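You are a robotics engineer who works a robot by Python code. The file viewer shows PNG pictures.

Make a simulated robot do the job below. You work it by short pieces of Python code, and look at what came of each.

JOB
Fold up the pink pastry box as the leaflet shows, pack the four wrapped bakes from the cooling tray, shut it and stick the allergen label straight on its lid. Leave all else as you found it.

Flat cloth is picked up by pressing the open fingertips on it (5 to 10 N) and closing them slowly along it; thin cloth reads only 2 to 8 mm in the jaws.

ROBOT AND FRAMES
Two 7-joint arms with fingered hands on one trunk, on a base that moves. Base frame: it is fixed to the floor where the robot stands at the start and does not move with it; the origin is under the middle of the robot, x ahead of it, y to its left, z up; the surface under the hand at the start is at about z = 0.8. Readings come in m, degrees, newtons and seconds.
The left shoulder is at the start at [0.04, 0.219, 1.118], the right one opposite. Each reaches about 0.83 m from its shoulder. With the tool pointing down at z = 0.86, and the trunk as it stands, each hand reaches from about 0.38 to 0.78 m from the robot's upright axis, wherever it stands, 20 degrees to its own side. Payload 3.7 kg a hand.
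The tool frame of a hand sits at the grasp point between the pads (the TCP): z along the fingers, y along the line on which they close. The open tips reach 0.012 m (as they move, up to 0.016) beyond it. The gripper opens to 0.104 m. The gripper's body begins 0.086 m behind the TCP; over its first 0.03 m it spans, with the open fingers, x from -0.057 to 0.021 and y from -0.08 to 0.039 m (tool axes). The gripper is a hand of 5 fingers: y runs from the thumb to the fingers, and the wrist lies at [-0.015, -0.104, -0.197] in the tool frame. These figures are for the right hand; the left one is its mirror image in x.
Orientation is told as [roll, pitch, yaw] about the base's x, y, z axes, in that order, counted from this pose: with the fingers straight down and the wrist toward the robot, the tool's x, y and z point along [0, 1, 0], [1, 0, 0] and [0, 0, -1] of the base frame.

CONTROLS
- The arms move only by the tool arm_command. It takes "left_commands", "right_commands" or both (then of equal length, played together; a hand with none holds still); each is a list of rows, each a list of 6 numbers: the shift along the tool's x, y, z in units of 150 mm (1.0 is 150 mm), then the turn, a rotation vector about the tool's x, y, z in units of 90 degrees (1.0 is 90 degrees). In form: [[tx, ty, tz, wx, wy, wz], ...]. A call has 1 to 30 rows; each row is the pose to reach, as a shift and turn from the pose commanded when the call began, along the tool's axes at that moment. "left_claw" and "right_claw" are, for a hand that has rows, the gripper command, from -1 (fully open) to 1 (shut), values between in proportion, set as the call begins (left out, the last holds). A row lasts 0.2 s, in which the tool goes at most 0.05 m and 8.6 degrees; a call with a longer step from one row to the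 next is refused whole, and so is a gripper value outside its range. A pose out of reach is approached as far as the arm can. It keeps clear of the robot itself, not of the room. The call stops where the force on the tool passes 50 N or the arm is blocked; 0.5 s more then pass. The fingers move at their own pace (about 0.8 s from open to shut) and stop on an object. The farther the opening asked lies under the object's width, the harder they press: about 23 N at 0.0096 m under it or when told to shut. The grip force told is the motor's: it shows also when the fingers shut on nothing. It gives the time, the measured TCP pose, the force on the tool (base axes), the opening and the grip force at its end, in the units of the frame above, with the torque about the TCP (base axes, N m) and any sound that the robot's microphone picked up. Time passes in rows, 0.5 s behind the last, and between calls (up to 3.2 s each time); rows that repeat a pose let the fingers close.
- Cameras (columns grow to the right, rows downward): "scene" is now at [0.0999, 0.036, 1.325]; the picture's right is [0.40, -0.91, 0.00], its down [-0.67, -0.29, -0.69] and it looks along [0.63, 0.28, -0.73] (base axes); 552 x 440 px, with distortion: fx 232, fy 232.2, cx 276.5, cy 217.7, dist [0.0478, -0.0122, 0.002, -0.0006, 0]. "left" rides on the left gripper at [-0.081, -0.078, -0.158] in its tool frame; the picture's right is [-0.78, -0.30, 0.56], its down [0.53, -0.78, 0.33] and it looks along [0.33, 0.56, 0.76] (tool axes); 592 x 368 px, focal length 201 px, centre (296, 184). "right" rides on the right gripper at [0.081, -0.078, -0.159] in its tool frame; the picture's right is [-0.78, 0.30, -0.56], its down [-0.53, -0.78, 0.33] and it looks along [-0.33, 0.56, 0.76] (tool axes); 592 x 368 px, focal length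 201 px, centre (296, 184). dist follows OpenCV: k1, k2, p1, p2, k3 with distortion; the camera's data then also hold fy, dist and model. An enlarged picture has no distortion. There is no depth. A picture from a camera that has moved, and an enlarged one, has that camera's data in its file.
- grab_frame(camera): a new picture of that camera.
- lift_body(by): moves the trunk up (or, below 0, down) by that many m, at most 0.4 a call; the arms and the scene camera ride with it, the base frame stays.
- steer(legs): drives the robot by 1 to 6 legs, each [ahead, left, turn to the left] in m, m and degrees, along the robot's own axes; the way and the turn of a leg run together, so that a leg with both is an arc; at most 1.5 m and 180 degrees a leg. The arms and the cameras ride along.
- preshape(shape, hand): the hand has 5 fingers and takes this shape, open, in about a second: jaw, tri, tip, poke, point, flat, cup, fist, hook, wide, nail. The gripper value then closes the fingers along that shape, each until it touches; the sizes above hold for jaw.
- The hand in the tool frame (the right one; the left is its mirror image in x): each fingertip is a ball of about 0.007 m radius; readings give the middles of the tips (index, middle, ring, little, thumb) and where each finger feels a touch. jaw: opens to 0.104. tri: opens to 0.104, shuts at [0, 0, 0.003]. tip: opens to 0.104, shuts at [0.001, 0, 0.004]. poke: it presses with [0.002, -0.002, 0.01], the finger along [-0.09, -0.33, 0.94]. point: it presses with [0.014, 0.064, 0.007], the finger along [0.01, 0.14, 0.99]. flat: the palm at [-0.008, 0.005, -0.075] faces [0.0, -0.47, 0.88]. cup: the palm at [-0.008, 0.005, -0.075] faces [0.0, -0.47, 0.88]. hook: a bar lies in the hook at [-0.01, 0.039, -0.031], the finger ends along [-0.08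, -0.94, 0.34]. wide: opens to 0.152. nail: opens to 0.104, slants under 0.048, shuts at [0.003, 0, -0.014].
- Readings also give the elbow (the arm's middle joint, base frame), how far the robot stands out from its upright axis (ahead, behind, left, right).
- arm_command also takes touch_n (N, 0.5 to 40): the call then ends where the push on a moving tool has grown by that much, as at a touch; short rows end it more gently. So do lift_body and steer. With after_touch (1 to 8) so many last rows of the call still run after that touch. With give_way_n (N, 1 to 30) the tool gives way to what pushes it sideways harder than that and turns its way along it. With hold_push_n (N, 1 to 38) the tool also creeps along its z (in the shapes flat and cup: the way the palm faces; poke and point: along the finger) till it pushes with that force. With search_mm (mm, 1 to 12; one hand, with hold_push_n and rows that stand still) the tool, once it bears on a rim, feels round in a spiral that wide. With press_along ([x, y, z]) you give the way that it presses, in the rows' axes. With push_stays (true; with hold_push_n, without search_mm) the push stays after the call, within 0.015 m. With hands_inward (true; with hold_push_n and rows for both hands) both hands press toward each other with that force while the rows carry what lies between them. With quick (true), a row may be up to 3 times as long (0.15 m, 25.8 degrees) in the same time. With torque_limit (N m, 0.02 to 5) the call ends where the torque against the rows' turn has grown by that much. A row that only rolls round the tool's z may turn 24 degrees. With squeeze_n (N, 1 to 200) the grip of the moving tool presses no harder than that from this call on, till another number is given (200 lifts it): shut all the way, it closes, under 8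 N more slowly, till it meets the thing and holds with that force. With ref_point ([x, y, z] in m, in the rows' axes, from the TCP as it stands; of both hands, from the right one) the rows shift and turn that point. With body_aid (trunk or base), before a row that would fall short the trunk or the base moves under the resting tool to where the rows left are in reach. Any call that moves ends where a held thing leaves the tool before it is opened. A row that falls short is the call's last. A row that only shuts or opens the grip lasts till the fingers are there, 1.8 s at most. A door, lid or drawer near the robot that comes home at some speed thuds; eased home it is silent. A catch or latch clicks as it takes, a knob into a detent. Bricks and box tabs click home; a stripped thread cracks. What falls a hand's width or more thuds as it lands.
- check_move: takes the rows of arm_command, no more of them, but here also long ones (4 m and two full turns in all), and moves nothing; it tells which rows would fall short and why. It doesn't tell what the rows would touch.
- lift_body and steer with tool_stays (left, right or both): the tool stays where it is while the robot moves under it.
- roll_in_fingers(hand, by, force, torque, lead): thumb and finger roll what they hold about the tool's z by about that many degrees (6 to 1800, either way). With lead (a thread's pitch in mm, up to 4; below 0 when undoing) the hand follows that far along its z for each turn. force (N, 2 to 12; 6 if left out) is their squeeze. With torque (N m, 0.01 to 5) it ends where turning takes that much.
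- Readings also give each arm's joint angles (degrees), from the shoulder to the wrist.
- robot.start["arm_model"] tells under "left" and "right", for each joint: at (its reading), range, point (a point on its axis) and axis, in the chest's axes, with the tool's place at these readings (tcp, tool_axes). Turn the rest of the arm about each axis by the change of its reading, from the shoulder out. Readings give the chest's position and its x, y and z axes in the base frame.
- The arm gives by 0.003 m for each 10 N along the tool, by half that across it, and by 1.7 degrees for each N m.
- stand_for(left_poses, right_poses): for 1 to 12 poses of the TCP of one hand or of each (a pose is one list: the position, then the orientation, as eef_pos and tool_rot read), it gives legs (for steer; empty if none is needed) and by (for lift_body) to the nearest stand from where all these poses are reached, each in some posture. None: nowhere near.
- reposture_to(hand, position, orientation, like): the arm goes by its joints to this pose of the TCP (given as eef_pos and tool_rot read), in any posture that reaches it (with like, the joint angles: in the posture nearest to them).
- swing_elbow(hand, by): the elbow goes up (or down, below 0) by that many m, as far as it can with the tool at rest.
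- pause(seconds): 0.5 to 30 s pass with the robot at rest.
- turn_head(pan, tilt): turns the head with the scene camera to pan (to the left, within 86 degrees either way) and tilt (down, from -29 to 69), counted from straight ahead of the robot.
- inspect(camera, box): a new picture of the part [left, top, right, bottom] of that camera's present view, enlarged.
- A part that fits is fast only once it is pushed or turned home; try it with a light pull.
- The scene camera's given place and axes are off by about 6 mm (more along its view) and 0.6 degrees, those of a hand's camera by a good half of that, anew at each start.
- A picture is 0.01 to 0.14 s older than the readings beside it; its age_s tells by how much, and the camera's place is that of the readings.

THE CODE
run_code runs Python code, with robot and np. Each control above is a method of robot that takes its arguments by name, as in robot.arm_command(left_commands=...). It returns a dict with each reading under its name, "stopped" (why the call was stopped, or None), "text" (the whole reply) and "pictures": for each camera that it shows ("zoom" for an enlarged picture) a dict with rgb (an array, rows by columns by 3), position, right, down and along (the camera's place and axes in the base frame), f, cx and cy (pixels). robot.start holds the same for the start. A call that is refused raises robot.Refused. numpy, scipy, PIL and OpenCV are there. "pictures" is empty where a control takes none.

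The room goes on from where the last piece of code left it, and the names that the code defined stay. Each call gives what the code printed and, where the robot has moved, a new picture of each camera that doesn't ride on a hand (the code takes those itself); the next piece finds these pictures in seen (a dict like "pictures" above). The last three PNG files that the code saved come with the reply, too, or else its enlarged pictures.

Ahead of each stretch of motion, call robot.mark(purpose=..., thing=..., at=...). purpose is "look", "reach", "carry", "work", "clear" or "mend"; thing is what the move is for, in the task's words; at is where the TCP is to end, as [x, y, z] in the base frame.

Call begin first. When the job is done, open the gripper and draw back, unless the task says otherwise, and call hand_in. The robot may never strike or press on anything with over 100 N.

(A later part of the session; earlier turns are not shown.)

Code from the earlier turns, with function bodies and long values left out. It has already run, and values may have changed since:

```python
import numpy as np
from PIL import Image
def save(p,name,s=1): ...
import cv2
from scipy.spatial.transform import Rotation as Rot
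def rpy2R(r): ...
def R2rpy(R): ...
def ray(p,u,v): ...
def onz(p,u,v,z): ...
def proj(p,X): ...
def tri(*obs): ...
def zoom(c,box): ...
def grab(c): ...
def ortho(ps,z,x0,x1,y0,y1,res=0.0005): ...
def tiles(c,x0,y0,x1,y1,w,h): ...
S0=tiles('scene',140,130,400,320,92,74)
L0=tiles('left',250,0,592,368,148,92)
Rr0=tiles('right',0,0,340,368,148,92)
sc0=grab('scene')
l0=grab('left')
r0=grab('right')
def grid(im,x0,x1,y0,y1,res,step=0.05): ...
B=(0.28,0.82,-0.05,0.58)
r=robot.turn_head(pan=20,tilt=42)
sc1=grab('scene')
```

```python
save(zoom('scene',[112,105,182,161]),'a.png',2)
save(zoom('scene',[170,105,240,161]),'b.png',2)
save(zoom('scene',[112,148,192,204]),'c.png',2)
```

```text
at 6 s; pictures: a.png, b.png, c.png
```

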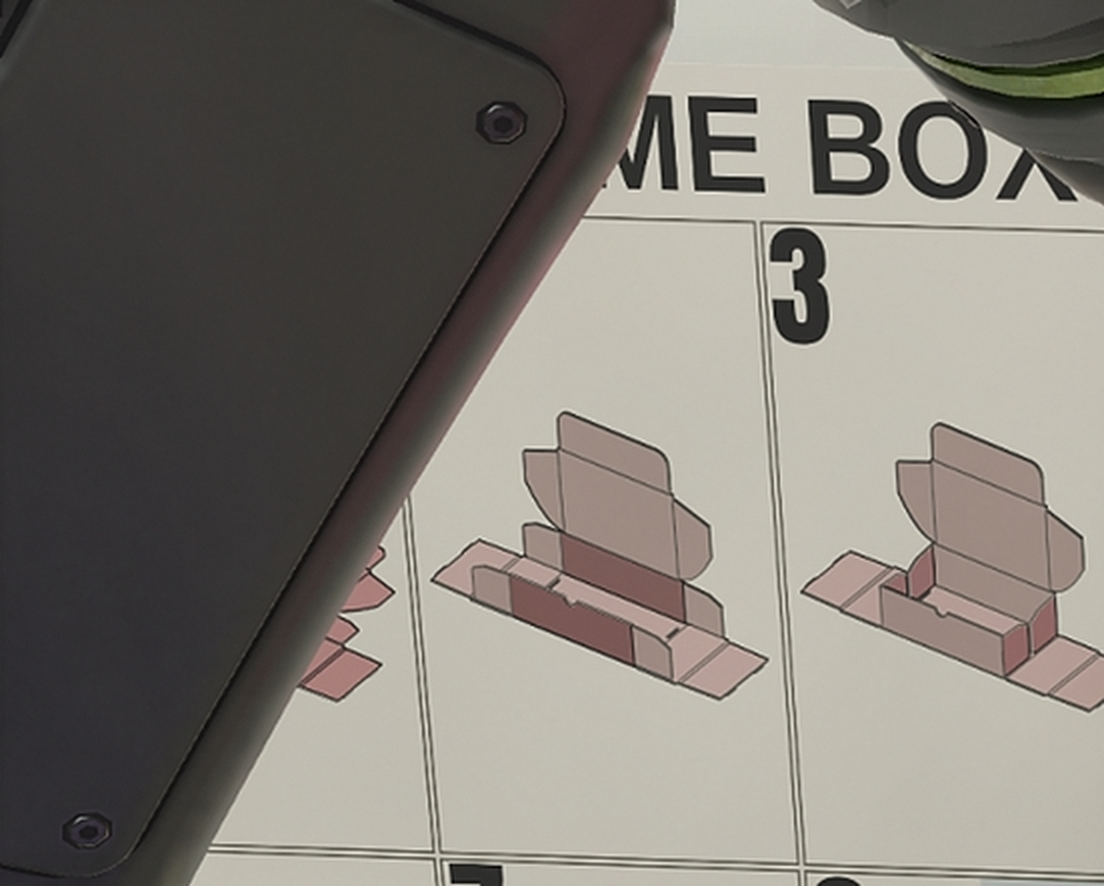

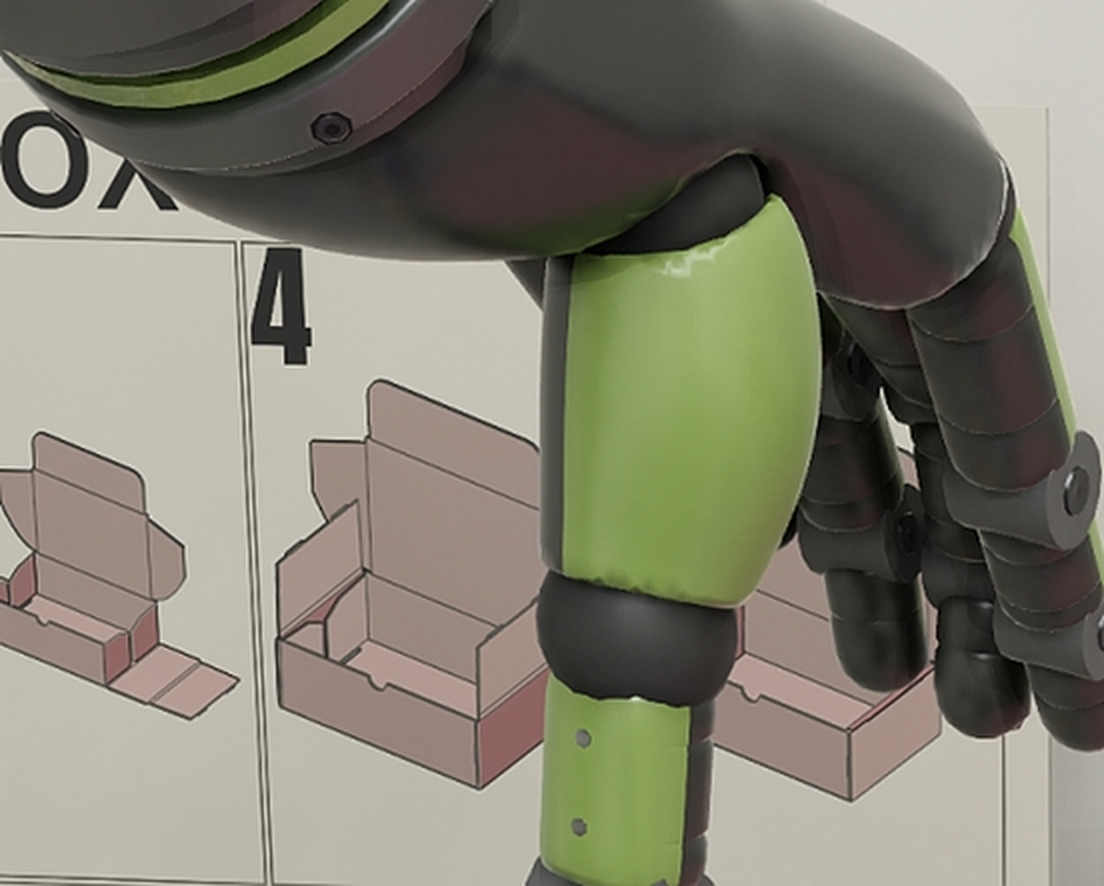

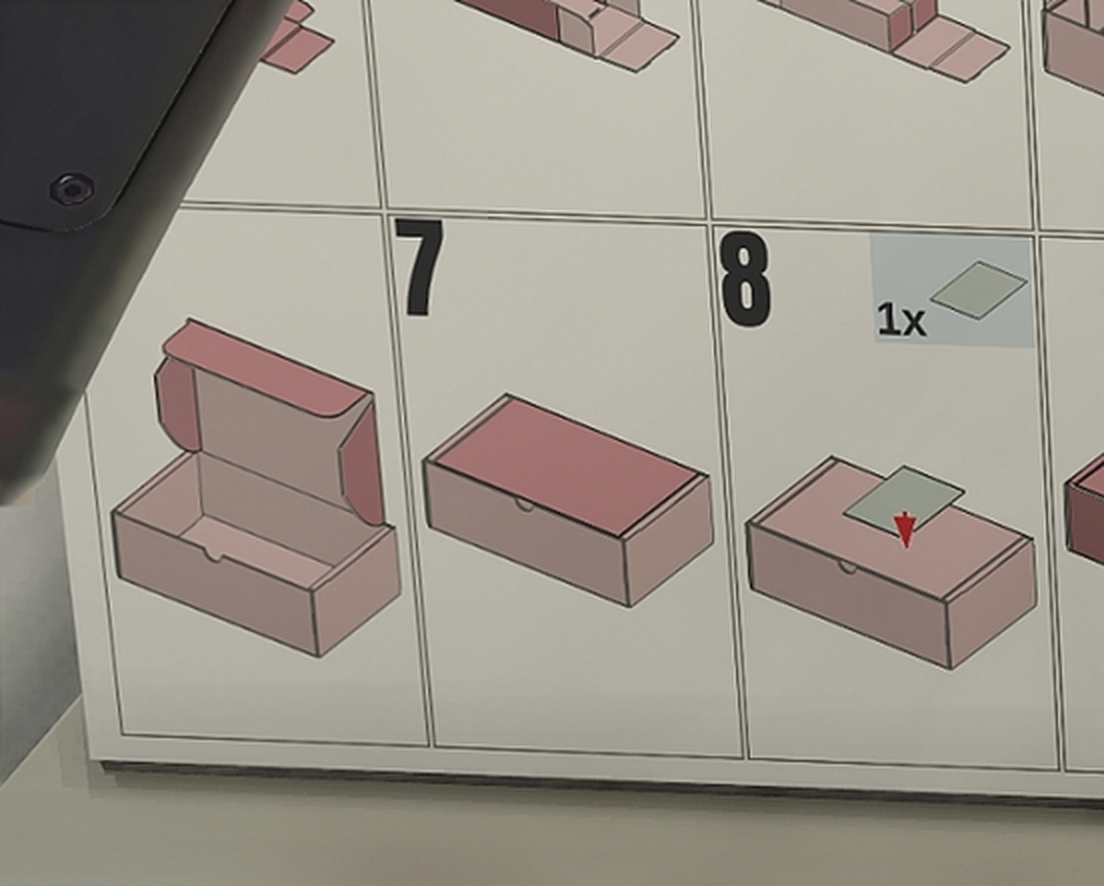

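```python
save(zoom('scene',[175,148,245,204]),'a.png',2)
l1=grab('left');r1=grab('right')
save(l1,'b.png',2);save(r1,'c.png',2)
```

```text
at 6 s; pictures: a.png, b.png, c.png
```

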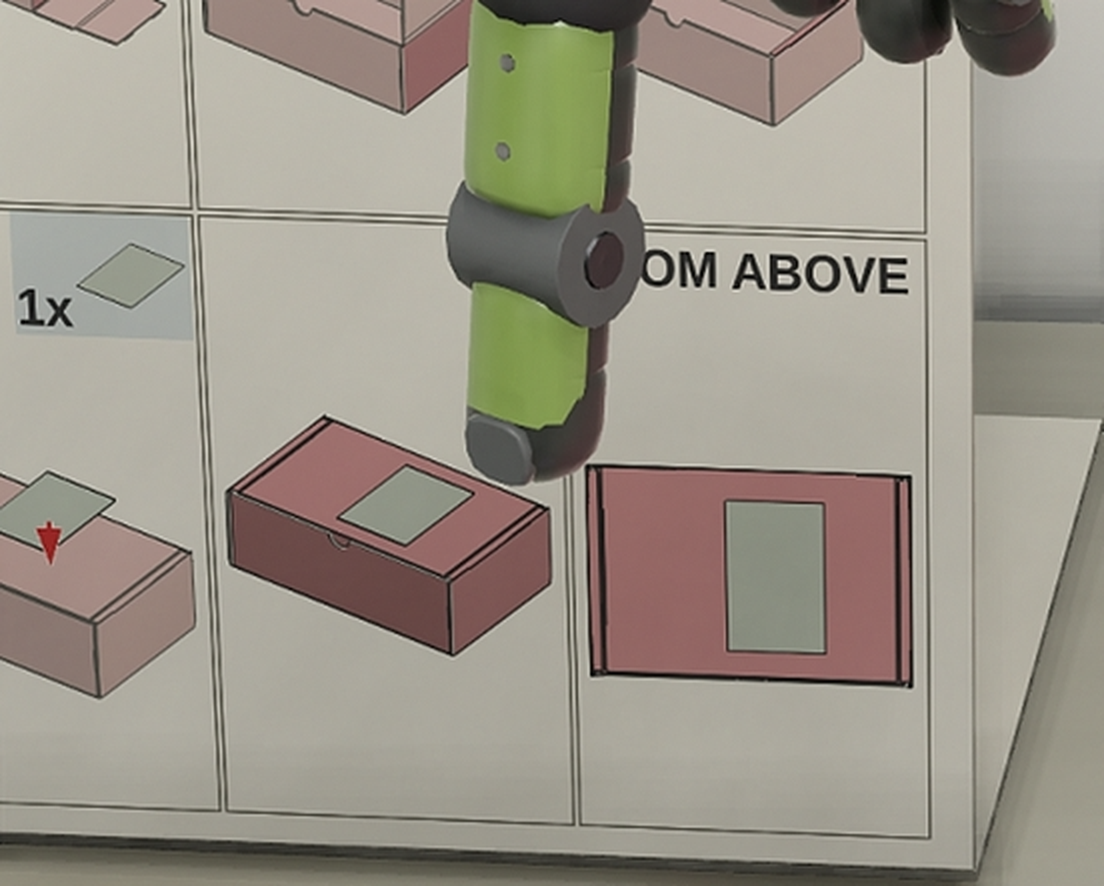

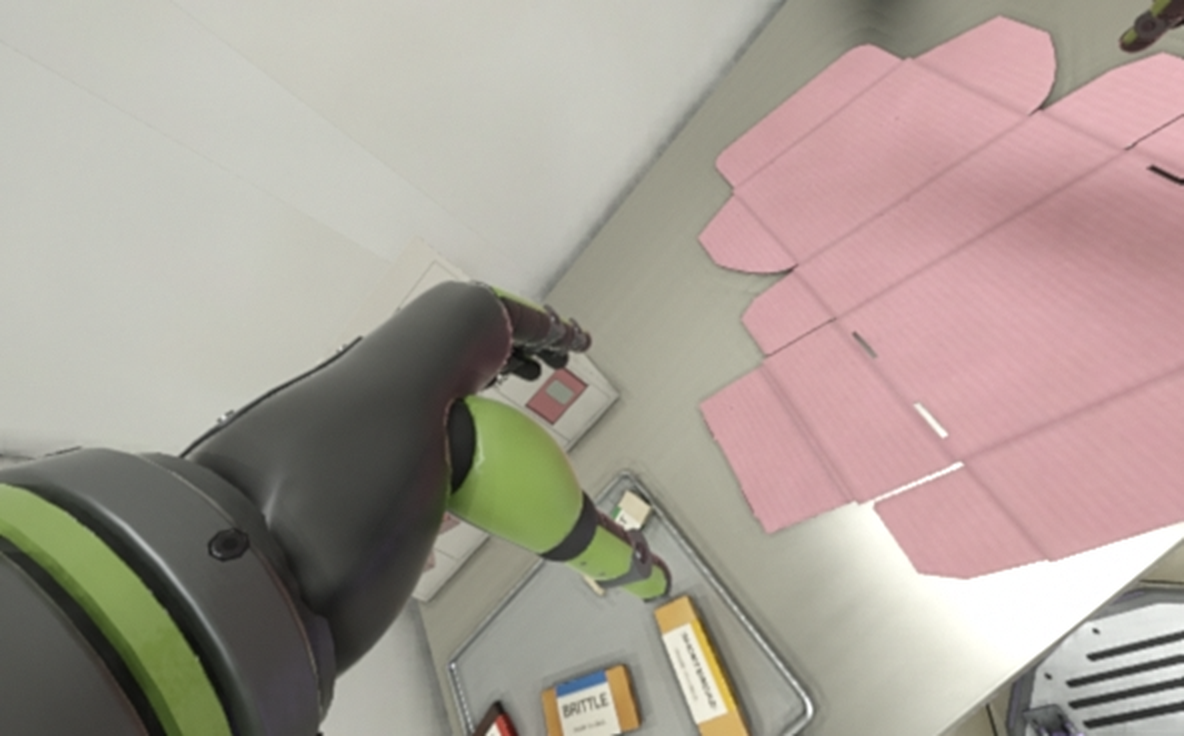

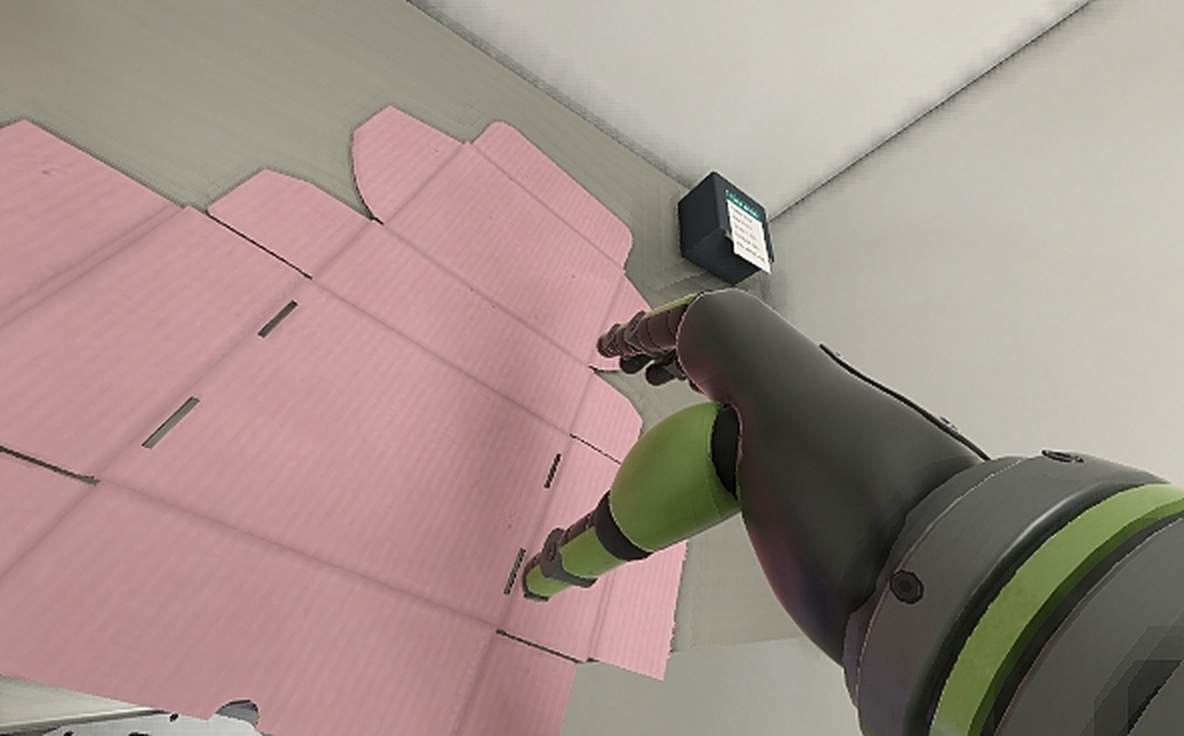

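```python
S1=tiles('scene',220,170,440,350,92,74)
L1=tiles('left',330,0,592,310,148,92)
Rr1=tiles('right',0,40,370,368,148,92)
views={'s0':[sc0]+S0,'s1':[sc1]+S1,'l0':[l0]+L0,'l1':[l1]+L1,'r0':[r0]+Rr0,'r1':[r1]+Rr1}
B=(0.26,0.86,-0.03,0.62);RES=0.0004
ORT={k:ortho(v,0.815,*B,res=RES) for k,v in views.items()}
for n,k in zip('abc',['s1','l1','r1']):
    Image.fromarray(grid(ORT[k],*B,RES)).save(n+'.png')
```

```text
at 6 s; pictures: a.png, b.png, c.png
```

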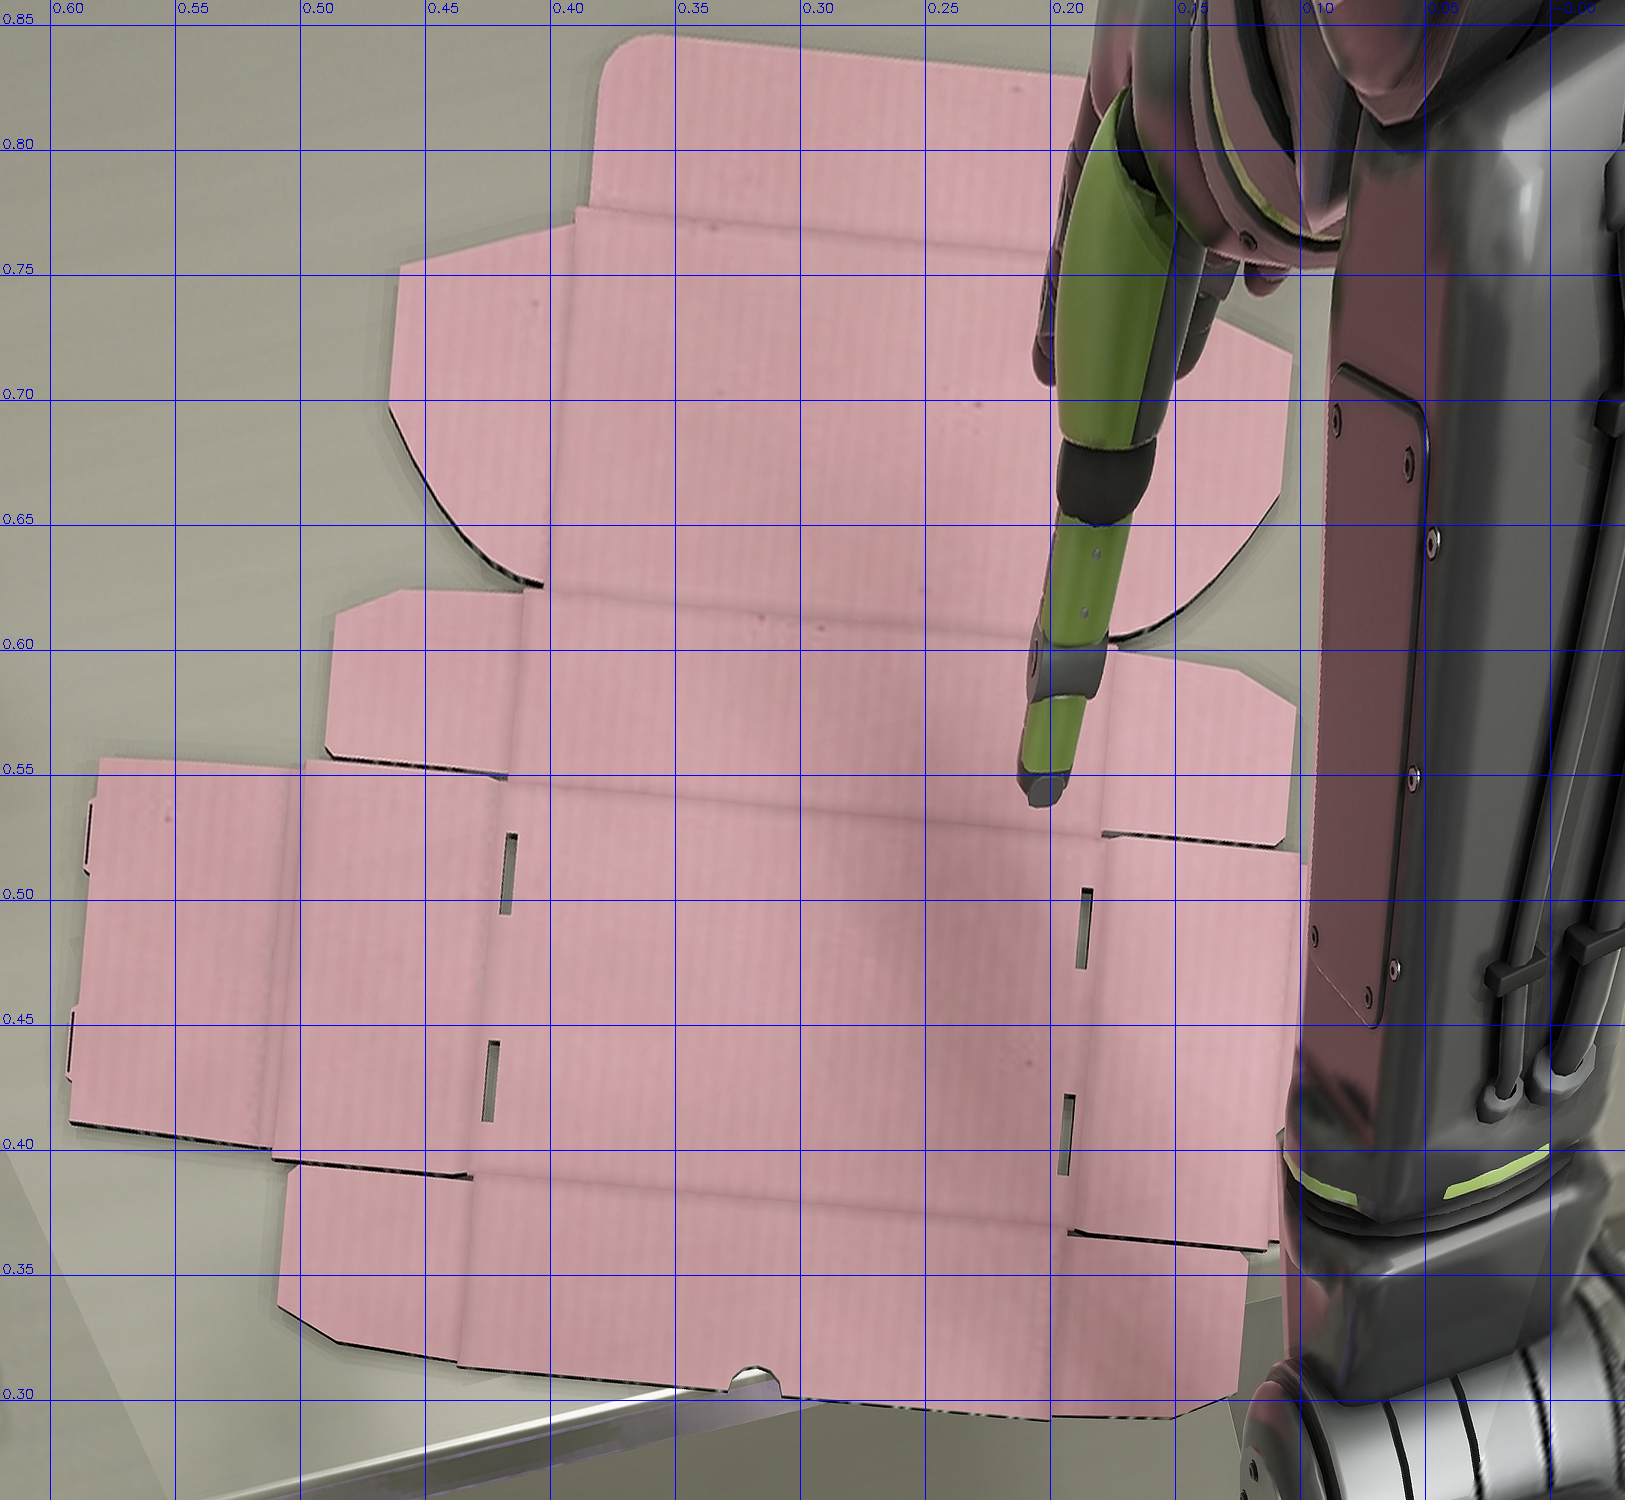

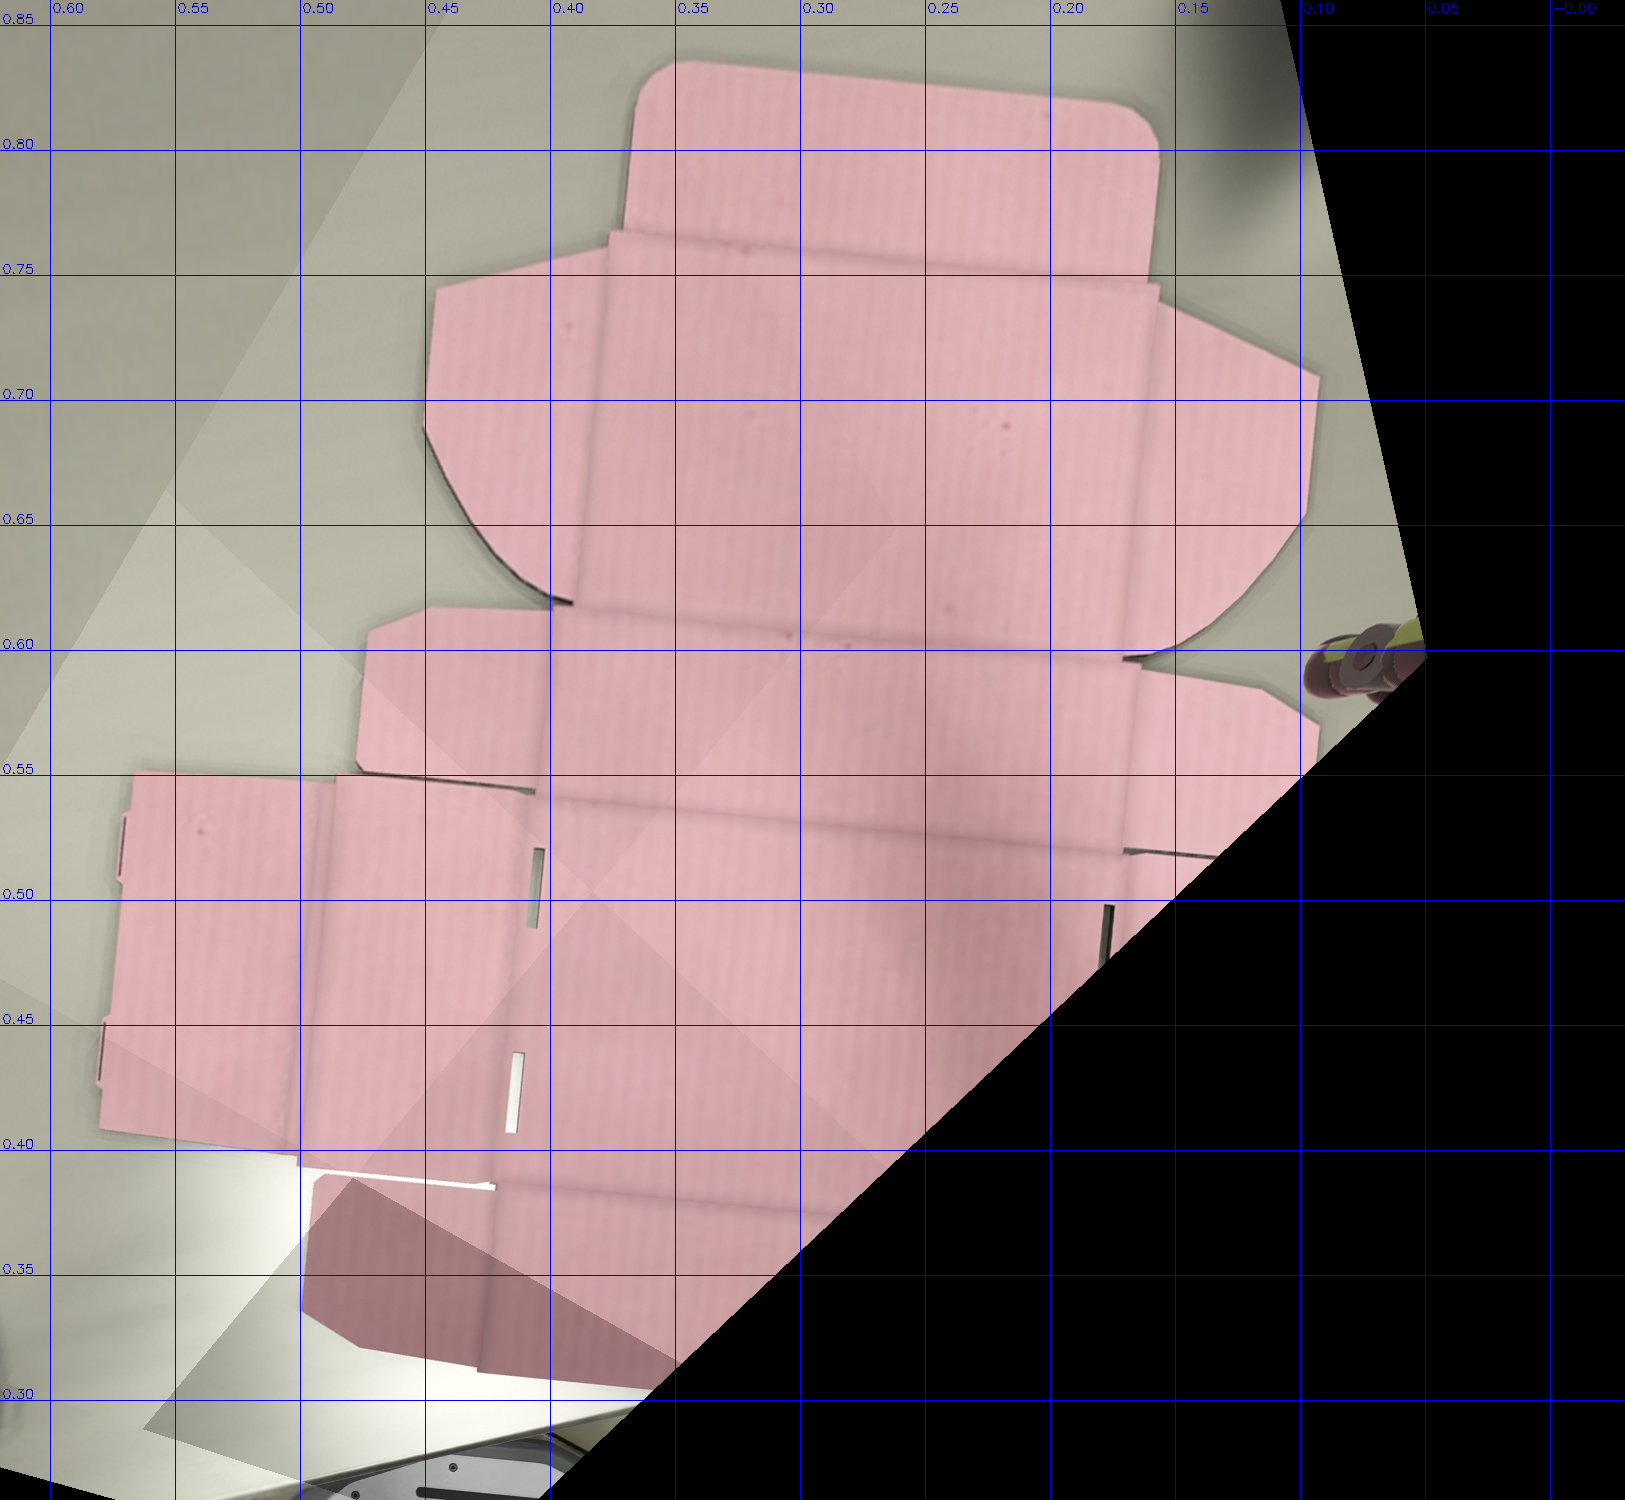

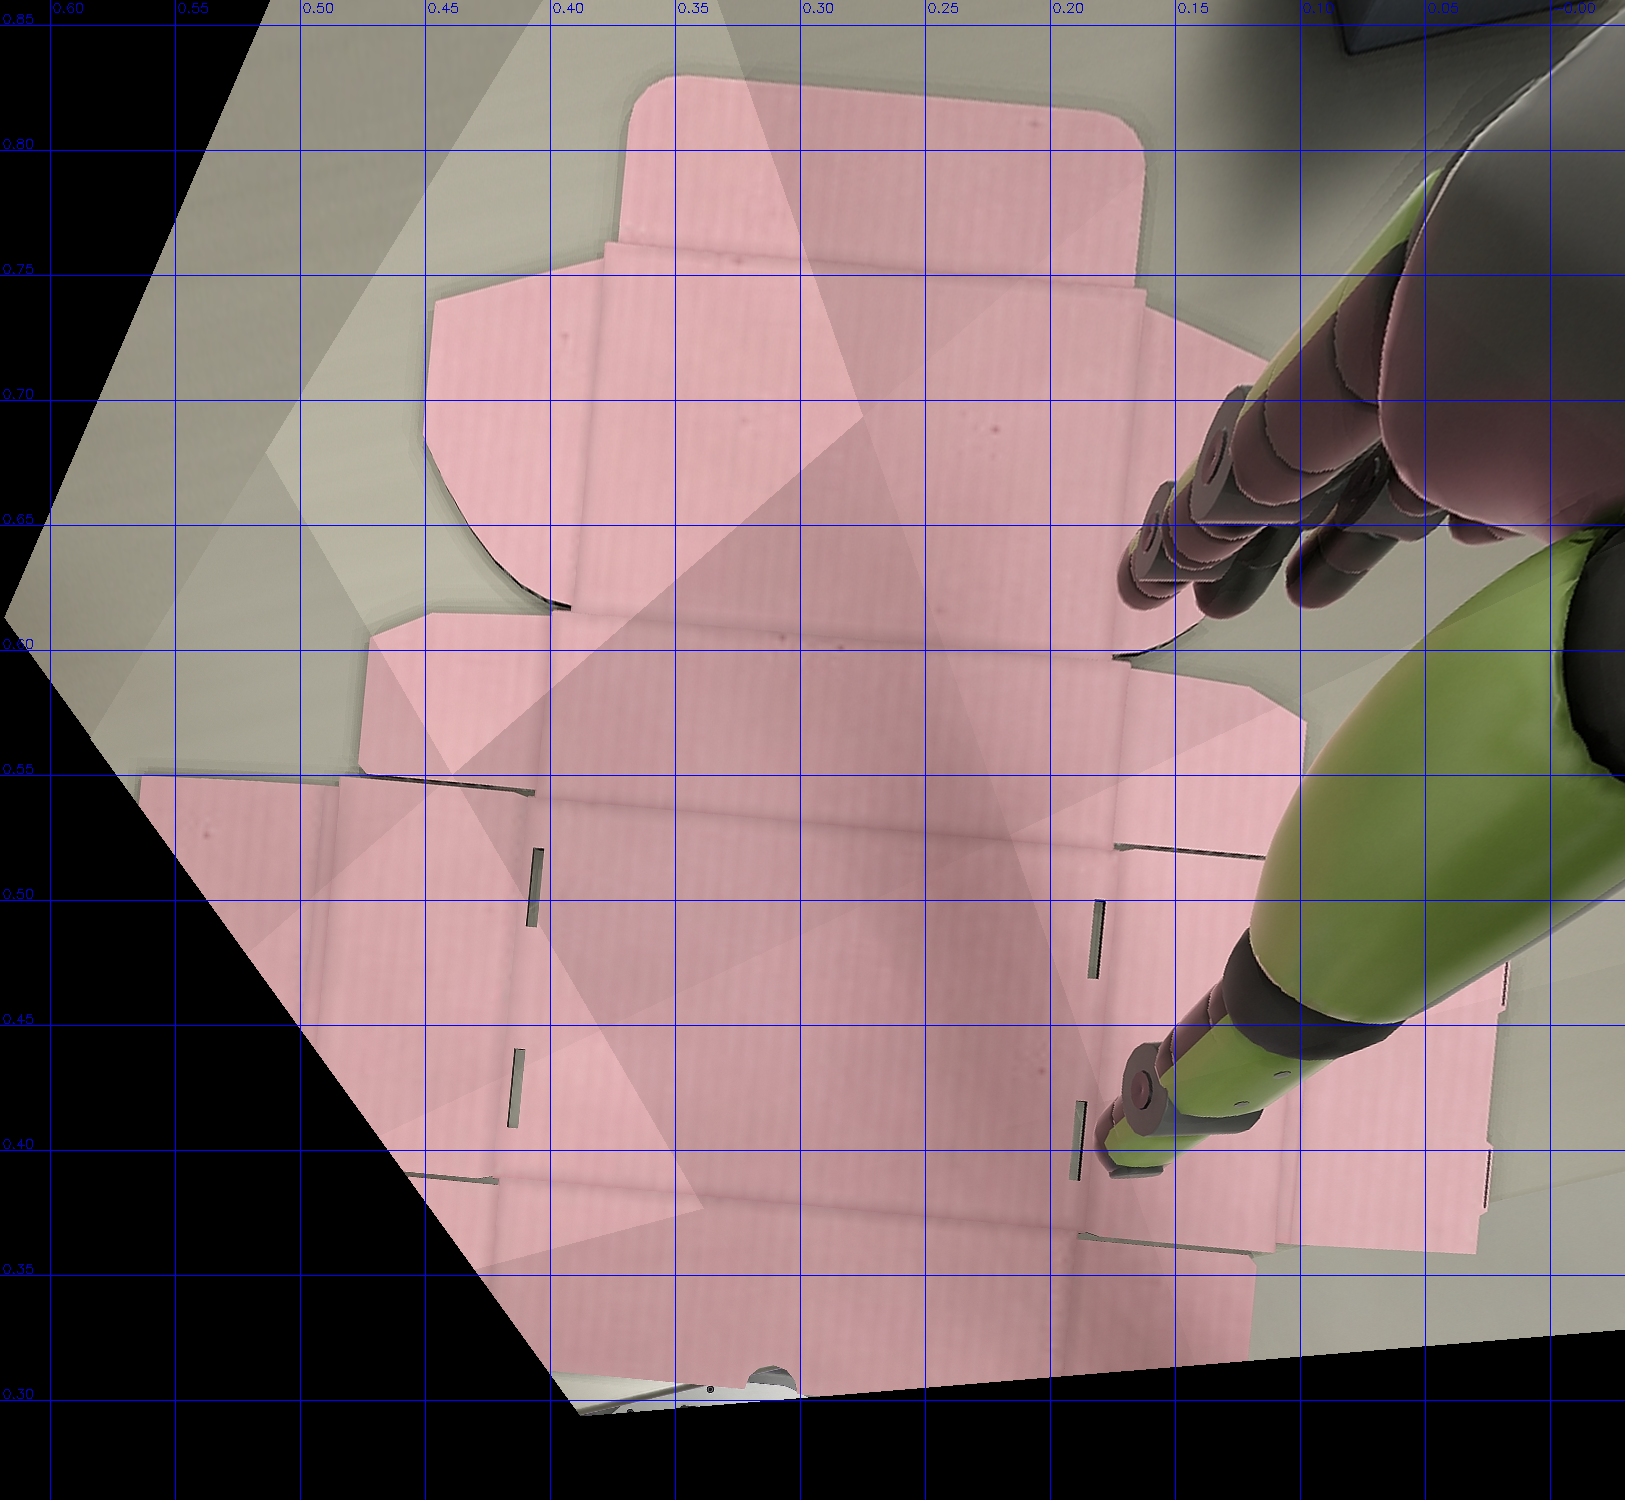

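```python
from scipy.optimize import least_squares
def pinkness(im):
    f=im.astype(np.float32); p=(f[...,0]-f[...,1])/(f.sum(2)+60)
    return np.clip((p-0.02)/0.04,0,1)
PK={k:cv2.GaussianBlur(pinkness(v),(0,0),1.2) for k,v in ORT.items()}
# features in l1 / r1 ortho px (col,row)
feats={'slotLB':('l1',536,888),'slotLF':('l1',515,1092),'slotRB':('r1',1097,939),'slotRF':('r1',1078,1140),
'Lin_b':('l1',135,772),'Lin_f':('l1',100,1128),'LBear':('l1',369,632),'LBear2':('l1',432,607),'Lwing':('l1',437,289),'Llid':('l1',610,231),
'Ltuck':('l1',655,75),'Rtuck':('l1',1145,118),'Rlid':('l1',1159,285),'Rwing':('l1',1319,375),'Rnotch':('l1',1140,660),'Lnotch':('l1',556,605),
'RBear':('l1',1262,689),'LFear':('l1',302,1311),'LFcut':('l1',495,1186),'LBcut':('l1',535,792),'RBcut':('r1',1115,847),'RFcut':('r1',1078,1236),'Rin_f':('r1',1476,1254),'RFear':('r1',1255,1262)}
def px2w(c,r): return np.array([B[1]-r*RES,B[3]-c*RES,0.815])
obs=[]
for n,(k0,c,r) in feats.items():
    h=48 if 'slot' in n else 28
    T=PK[k0][r-h:r+h+1,c-h:c+h+1]
    for k in views:
        s=50
        r_0=max(r-h-s,0);c_0=max(c-h-s,0)
        W=PK[k][r_0:r+h+s+1,c_0:c+h+s+1]
        m=cv2.matchTemplate(W,T,cv2.TM_CCOEFF_NORMED)
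        _,mx,_,(cc,rr)=cv2.minMaxLoc(m)
        cc+=c_0+h;rr+=r_0+h
        patch=ORT[k][rr-h:rr+h+1,cc-h:cc+h+1].astype(int)
        dark=(patch.sum(2)<200).mean()
        if mx>(0.8 if ('slot' in n or 'cut' in n) else 0.9) and dark<0.1:
            w=px2w(cc,rr);uv=proj(views[k][0],w)[0];obs.append((n,k,uv))
names=[n for n in feats if sum(o[0]==n for o in obs)>=2]
obs=[o for o in obs if o[0] in names]
print(len(obs),{n:[o[1] for o in obs if o[0]==n] for n in names})
def corr(p,e):
    A=np.stack([p['right'],p['down'],p['along']],1)
    A2=A@Rot.from_rotvec(e[3:]).as_matrix()
    q=dict(p);q['position']=p['position']+A@e[:3];q['right'],q['down'],q['along']=A2.T
    return q
def unpack(x): return {'s':x[:6],'l':x[6:12],'r':x[12:18]},x[18:21],x[21:].reshape(-1,3)
def odo(p,o):
    Rz=Rot.from_rotvec([0,0,o[2]]).as_matrix();c=np.array([-0.068,0.336,0]);q=dict(p)
    q['position']=Rz@(p['position']-c)+c+np.array([o[0],o[1],0])
    for a in ['right','down','along']:q[a]=Rz@p[a]
    return q
def resf(x,so):
    E,o,P=unpack(x);cams={k:corr(odo(v[0],o) if k[1]=='0' else v[0],E[k[0]]) for k,v in views.items()}
    res=[(proj(cams[k],P[names.index(n)])[0]-uv)/0.25 for n,k,uv in obs]
    pr=[E['s']/np.array([.004,.004,.008,.007,.007,.007]),E['l']/np.array([.002,.002,.004,.004,.004,.004]),E['r']/np.array([.002,.002,.004,.004,.004,.004]),o/so]
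    return np.concatenate(res+pr)
x0=np.concatenate([np.zeros(21)]+[px2w(*feats[n][1:]) for n in names])
for so in [1e-5,0.005]:
    sol=least_squares(resf,x0,args=(so,),loss='soft_l1',x_scale=0.001)
    E,o,P=unpack(sol.x);print(so,sol.cost,E,o)
    for n,p in zip(names,P):print(n,p)
```

```text
105 {'slotLB': ['s0', 's1', 'l1', 'r1'], 'slotLF': ['s0', 's1', 'l1', 'r1'], 'slotRB': ['s0', 's1', 'l0', 'r0', 'r1'], 'Lin_b': ['s0', 's1', 'l0', 'l1'], 'Lin_f': ['s0', 's1', 'l0', 'l1'], 'LBear': ['s0', 's1', 'l0', 'l1', 'r1'], 'LBear2': ['s0', 's1', 'l0', 'l1', 'r1'], 'Lwing': ['s0', 's1', 'l0', 'l1', 'r1'], 'Llid': ['s0', 's1', 'l1', 'r1'], 'Ltuck': ['s0', 's1', 'l0', 'l1', 'r1'], 'Rtuck': ['s0', 'l0', 'l1', 'r0', 'r1'], 'Rlid': ['s0', 'l0', 'l1', 'r0', 'r1'], 'Rwing': ['s0', 's1', 'l0', 'l1', 'r0'], 'Rnotch': ['s0', 'l0', 'l1', 'r0', 'r1'], 'Lnotch': ['s0', 's1', 'l0', 'l1', 'r1'], 'RBear': ['s0', 's1', 'l0', 'l1', 'r0', 'r1'], 'LFear': ['s0', 's1', 'l1'], 'LFcut': ['s0', 's1', 'l0', 'l1', 'r1'], 'LBcut': ['s0', 's1', 'l0', 'l1', 'r1'], 'RBcut': ['s0', 's1', 'l0', 'l1', 'r0', 'r1'], 'RFcut': ['s0', 's1', 'l0', 'r1'], 'Rin_f': ['s0', 'r1'], 'RFear': ['s0', 's1', 'l0', 'r1']}
1e-05 1027.8149965989612 {'s': array([ 0.0015,  0.005 ,  0.0005, -0.0039,  0.0065, -0.    ]), 'l': array([-0.003 ,  0.0003,  0.0058, -0.0051,  0.0022, -0.0009]), 'r': array([ 0.0011,  0.0001,  0.0003,  0.0031, -0.0049,  0.0021])} [-0.  0.  0.]
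slotLB [0.5091 0.4088 0.8071]
slotLF [0.4268 0.4167 0.8063]
slotRB [0.4892 0.1765 0.8036]
Lin_b [0.5464 0.568  0.8259]
Lin_f [0.4021 0.5819 0.7914]
LBear [0.635  0.4821 0.7947]
LBear2 [0.6268 0.453  0.8108]
Lwing [0.7455 0.4502 0.8129]
Llid [0.8084 0.3863 0.7816]
Ltuck [0.8651 0.3739 0.7881]
Rtuck [0.8253 0.1589 0.8085]
Rlid [0.7477 0.1516 0.8146]
Rwing [0.7378 0.0881 0.8026]
Rnotch [0.6043 0.1631 0.8044]
Lnotch [0.6243 0.401  0.8057]
RBear [0.593  0.114  0.8052]
LFear [0.3367 0.5037 0.8065]
LFcut [0.3886 0.4249 0.8064]
LBcut [0.5483 0.4094 0.8064]
RBcut [0.5264 0.1686 0.8038]
RFcut [0.366  0.1844 0.8034]
Rin_f [ 0.3613 -0.0082  0.7932]
RFear [0.3553 0.1115 0.8051]
0.005 1026.3918786114978 {'s': array([ 0.0023,  0.004 ,  0.0036, -0.0026,  0.0066,  0.0019]), 'l': array([-0.0017,  0.0001,  0.0042, -0.0042,  0.0032,  0.0004]), 'r': array([ 0.0012,  0.0004, -0.0025,  0.0029, -0.0049,  0.0022])} [-0.0013  0.0033  0.0022]
slotLB [0.5053 0.4083 0.8143]
slotLF [0.4244 0.4162 0.8132]
slotRB [0.4859 0.1796 0.8104]
Lin_b [0.5421 0.565  0.8332]
Lin_f [0.4002 0.5786 0.7988]
LBear [0.6295 0.4803 0.802 ]
LBear2 [0.6208 0.4516 0.8195]
Lwing [0.7379 0.4487 0.8204]
Llid [0.7988 0.386  0.7903]
Ltuck [0.8545 0.3737 0.7967]
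Rtuck [0.8155 0.1623 0.8163]
Rlid [0.7395 0.1551 0.8223]
Rwing [0.7298 0.0925 0.8102]
Rnotch [0.5992 0.1665 0.8115]
Lnotch [0.6185 0.4005 0.8133]
RBear [0.5881 0.1181 0.8121]
LFear [0.3357 0.5022 0.8131]
LFcut [0.3868 0.4244 0.8132]
LBcut [0.5439 0.4089 0.8137]
RBcut [0.5225 0.1718 0.8107]
RFcut [0.3644 0.1873 0.8101]
Rin_f [ 0.3598 -0.0024  0.8002]
RFear [0.3539 0.1155 0.8114]
at 6 s; pictures: none, as the robot has not moved
```

```python
sol=least_squares(resf,x0,args=(1e-5,),loss='cauchy',x_scale=0.001)
E,o,P=unpack(sol.x)
ZP=0.806
cv={k:[corr(p,E[k[0]]) for p in v] for k,v in views.items()}
ORT={k:ortho(v,ZP,*B,res=RES) for k,v in cv.items()}
PK={k:cv2.GaussianBlur(pinkness(v),(0,0),1.0) for k,v in ORT.items()}
def w2px(w): return int(round((B[3]-w[1])/RES)),int(round((B[1]-w[0])/RES))
obs=[];rowsim=[]
P0={}
for n,(k0,c,r) in feats.items():
    uv=proj(views[k0][0],px2w(c,r))[0]
    w=onz(cv[k0][0],*uv,ZP);P0[n]=w
    c,r=w2px(w)
    h=48 if 'slot' in n else 24
    T=PK[k0][r-h:r+h+1,c-h:c+h+1]
    for k in views:
        s=14
        if r-h-s<0 or c-h-s<0: continue
        r_0=r-h-s;c_0=c-h-s
        W=PK[k][r_0:r+h+s+1,c_0:c+h+s+1]
        m=cv2.matchTemplate(W,T,cv2.TM_SQDIFF)
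        mn,_,(cc,rr),_=cv2.minMaxLoc(m)
        if min(cc,rr)==0 or max(cc,rr)==2*s: continue
        cc+=c_0+h;rr+=r_0+h
        patch=ORT[k][rr-h:rr+h+1,cc-h:cc+h+1].astype(int)
        dark=(patch.sum(2)<200).mean()
        if mn/T.size<0.012 and dark<0.1:
            w=px2w(cc,rr);w[2]=ZP;uv=proj(cv[k][0],w)[0];obs.append((n,k,uv))
names=[n for n in feats if sum(o[0]==n for o in obs)>=3]
obs=[o for o in obs if o[0] in names]
x0=np.concatenate([np.zeros(21)]+[P0[n] for n in names])
for so in [0.003,1e-5]:
    sol=least_squares(resf,x0,args=(so,),loss='soft_l1',x_scale=0.001)
    E,o,P=unpack(sol.x);print(so,sol.cost,len(obs),E,o)
    for n,p in zip(names,P):print(n,p,[ob[1] for ob in obs if ob[0]==n])
Image.fromarray(grid((ORT['s1']//2+ORT['r1']//2),*B,RES)).save('a.png')
```

```text
0.003 21.03555474267884 95 {'s': array([ 0.0006,  0.0021,  0.0045, -0.0061,  0.0091,  0.0009]), 'l': array([-0.0005,  0.0003,  0.0036, -0.0047, -0.0031, -0.0039]), 'r': array([ 0.0014, -0.001 , -0.0015,  0.0006, -0.0039,  0.0026])} [-0.0011  0.0035 -0.0004]
slotLB [0.5082 0.4085 0.8108] ['s0', 's1', 'l1', 'r1']
slotLF [0.4263 0.4161 0.8108] ['s1', 'l1', 'r1']
slotRB [0.487  0.1788 0.8089] ['s0', 's1', 'r1']
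Lin_b [0.5537 0.5696 0.8112] ['s0', 's1', 'l1', 'r1']
Lin_f [0.4101 0.5829 0.8119] ['s0', 's1', 'l0', 'l1']
LBear [0.6102 0.4761 0.8111] ['s0', 's1', 'l1', 'r1']
LBear2 [0.6206 0.4508 0.811 ] ['s0', 's1', 'l0', 'l1', 'r1']
Lwing [0.7486 0.4497 0.8104] ['s0', 's1', 'l1', 'r1']
Llid [0.7732 0.38   0.8093] ['s0', 's1', 'l1', 'r1']
Ltuck [0.8356 0.3627 0.8097] ['s0', 's1', 'l0', 'l1', 'r1']
Rtuck [0.8205 0.1649 0.8086] ['s0', 'l0', 'l1', 'r0', 'r1']
Rlid [0.754  0.158  0.8076] ['s0', 'l0', 'l1', 'r0', 'r1']
Rwing [0.7173 0.0939 0.8083] ['s0', 's1', 'l0', 'l1', 'r0']
Rnotch [0.6016 0.1658 0.8092] ['s0', 'l0', 'l1', 'r0', 'r1']
Lnotch [0.6224 0.4008 0.8095] ['s0', 's1', 'l0', 'l1', 'r1']
RBear [0.5902 0.1171 0.8094] ['s0', 's1', 'l0', 'l1', 'r0', 'r1']
LFear [0.3372 0.5018 0.8115] ['s0', 's1', 'l1']
LFcut [0.388  0.4243 0.8115] ['l0', 'l1', 'r1']
LBcut [0.5467 0.4092 0.8106] ['s0', 's1', 'l0', 'l1', 'r1']
RBcut [0.5247 0.1713 0.8088] ['s0', 's1', 'l0', 'l1', 'r0', 'r1']
RFcut [0.3656 0.1861 0.8077] ['s0', 'l0', 'r1']
RFear [0.3547 0.1143 0.8089] ['s0', 's1', 'l0', 'r1']
1e-05 22.21551554749626 95 {'s': array([ 0.0005,  0.0036,  0.0027, -0.0061,  0.0086, -0.0007]), 'l': array([-0.0014,  0.0004,  0.0053, -0.0051, -0.0037, -0.0052]), 'r': array([ 0.0013, -0.0014,  0.0012,  0.0017, -0.004 ,  0.0014])} [-0.  0. -0.]
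slotLB [0.5112 0.4088 0.8053] ['s0', 's1', 'l1', 'r1']
slotLF [0.4284 0.4164 0.8052] ['s1', 'l1', 'r1']
slotRB [0.4902 0.1766 0.8034] ['s0', 's1', 'r1']
Lin_b [0.557  0.5718 0.8056] ['s0', 's1', 'l1', 'r1']
Lin_f [0.4117 0.585  0.8062] ['s0', 's1', 'l0', 'l1']
LBear [0.6143 0.4773 0.8056] ['s0', 's1', 'l1', 'r1']
LBear2 [0.6248 0.4517 0.8055] ['s0', 's1', 'l0', 'l1', 'r1']
Lwing [0.7541 0.4508 0.8051] ['s0', 's1', 'l1', 'r1']
Llid [0.779  0.3804 0.804 ] ['s0', 's1', 'l1', 'r1']
Ltuck [0.8421 0.363  0.8045] ['s0', 's1', 'l0', 'l1', 'r1']
Rtuck [0.8272 0.1631 0.8034] ['s0', 'l0', 'l1', 'r0', 'r1']
Rlid [0.76   0.156  0.8023] ['s0', 'l0', 'l1', 'r0', 'r1']
Rwing [0.723  0.0911 0.803 ] ['s0', 's1', 'l0', 'l1', 'r0']
Rnotch [0.606  0.1635 0.8039] ['s0', 'l0', 'l1', 'r0', 'r1']
Lnotch [0.6266 0.4011 0.8041] ['s0', 's1', 'l0', 'l1', 'r1']
RBear [0.5945 0.1143 0.804 ] ['s0', 's1', 'l0', 'l1', 'r0', 'r1']
LFear [0.3382 0.5029 0.8058] ['s0', 's1', 'l1']
LFcut [0.3897 0.4246 0.8059] ['l0', 'l1', 'r1']
LBcut [0.5501 0.4096 0.8051] ['s0', 's1', 'l0', 'l1', 'r1']
RBcut [0.5283 0.169  0.8034] ['s0', 's1', 'l0', 'l1', 'r0', 'r1']
RFcut [0.3674 0.1837 0.8022] ['s0', 'l0', 'r1']
RFear [0.3565 0.1111 0.8034] ['s0', 's1', 'l0', 'r1']
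at 6 s; pictures: a.png
```

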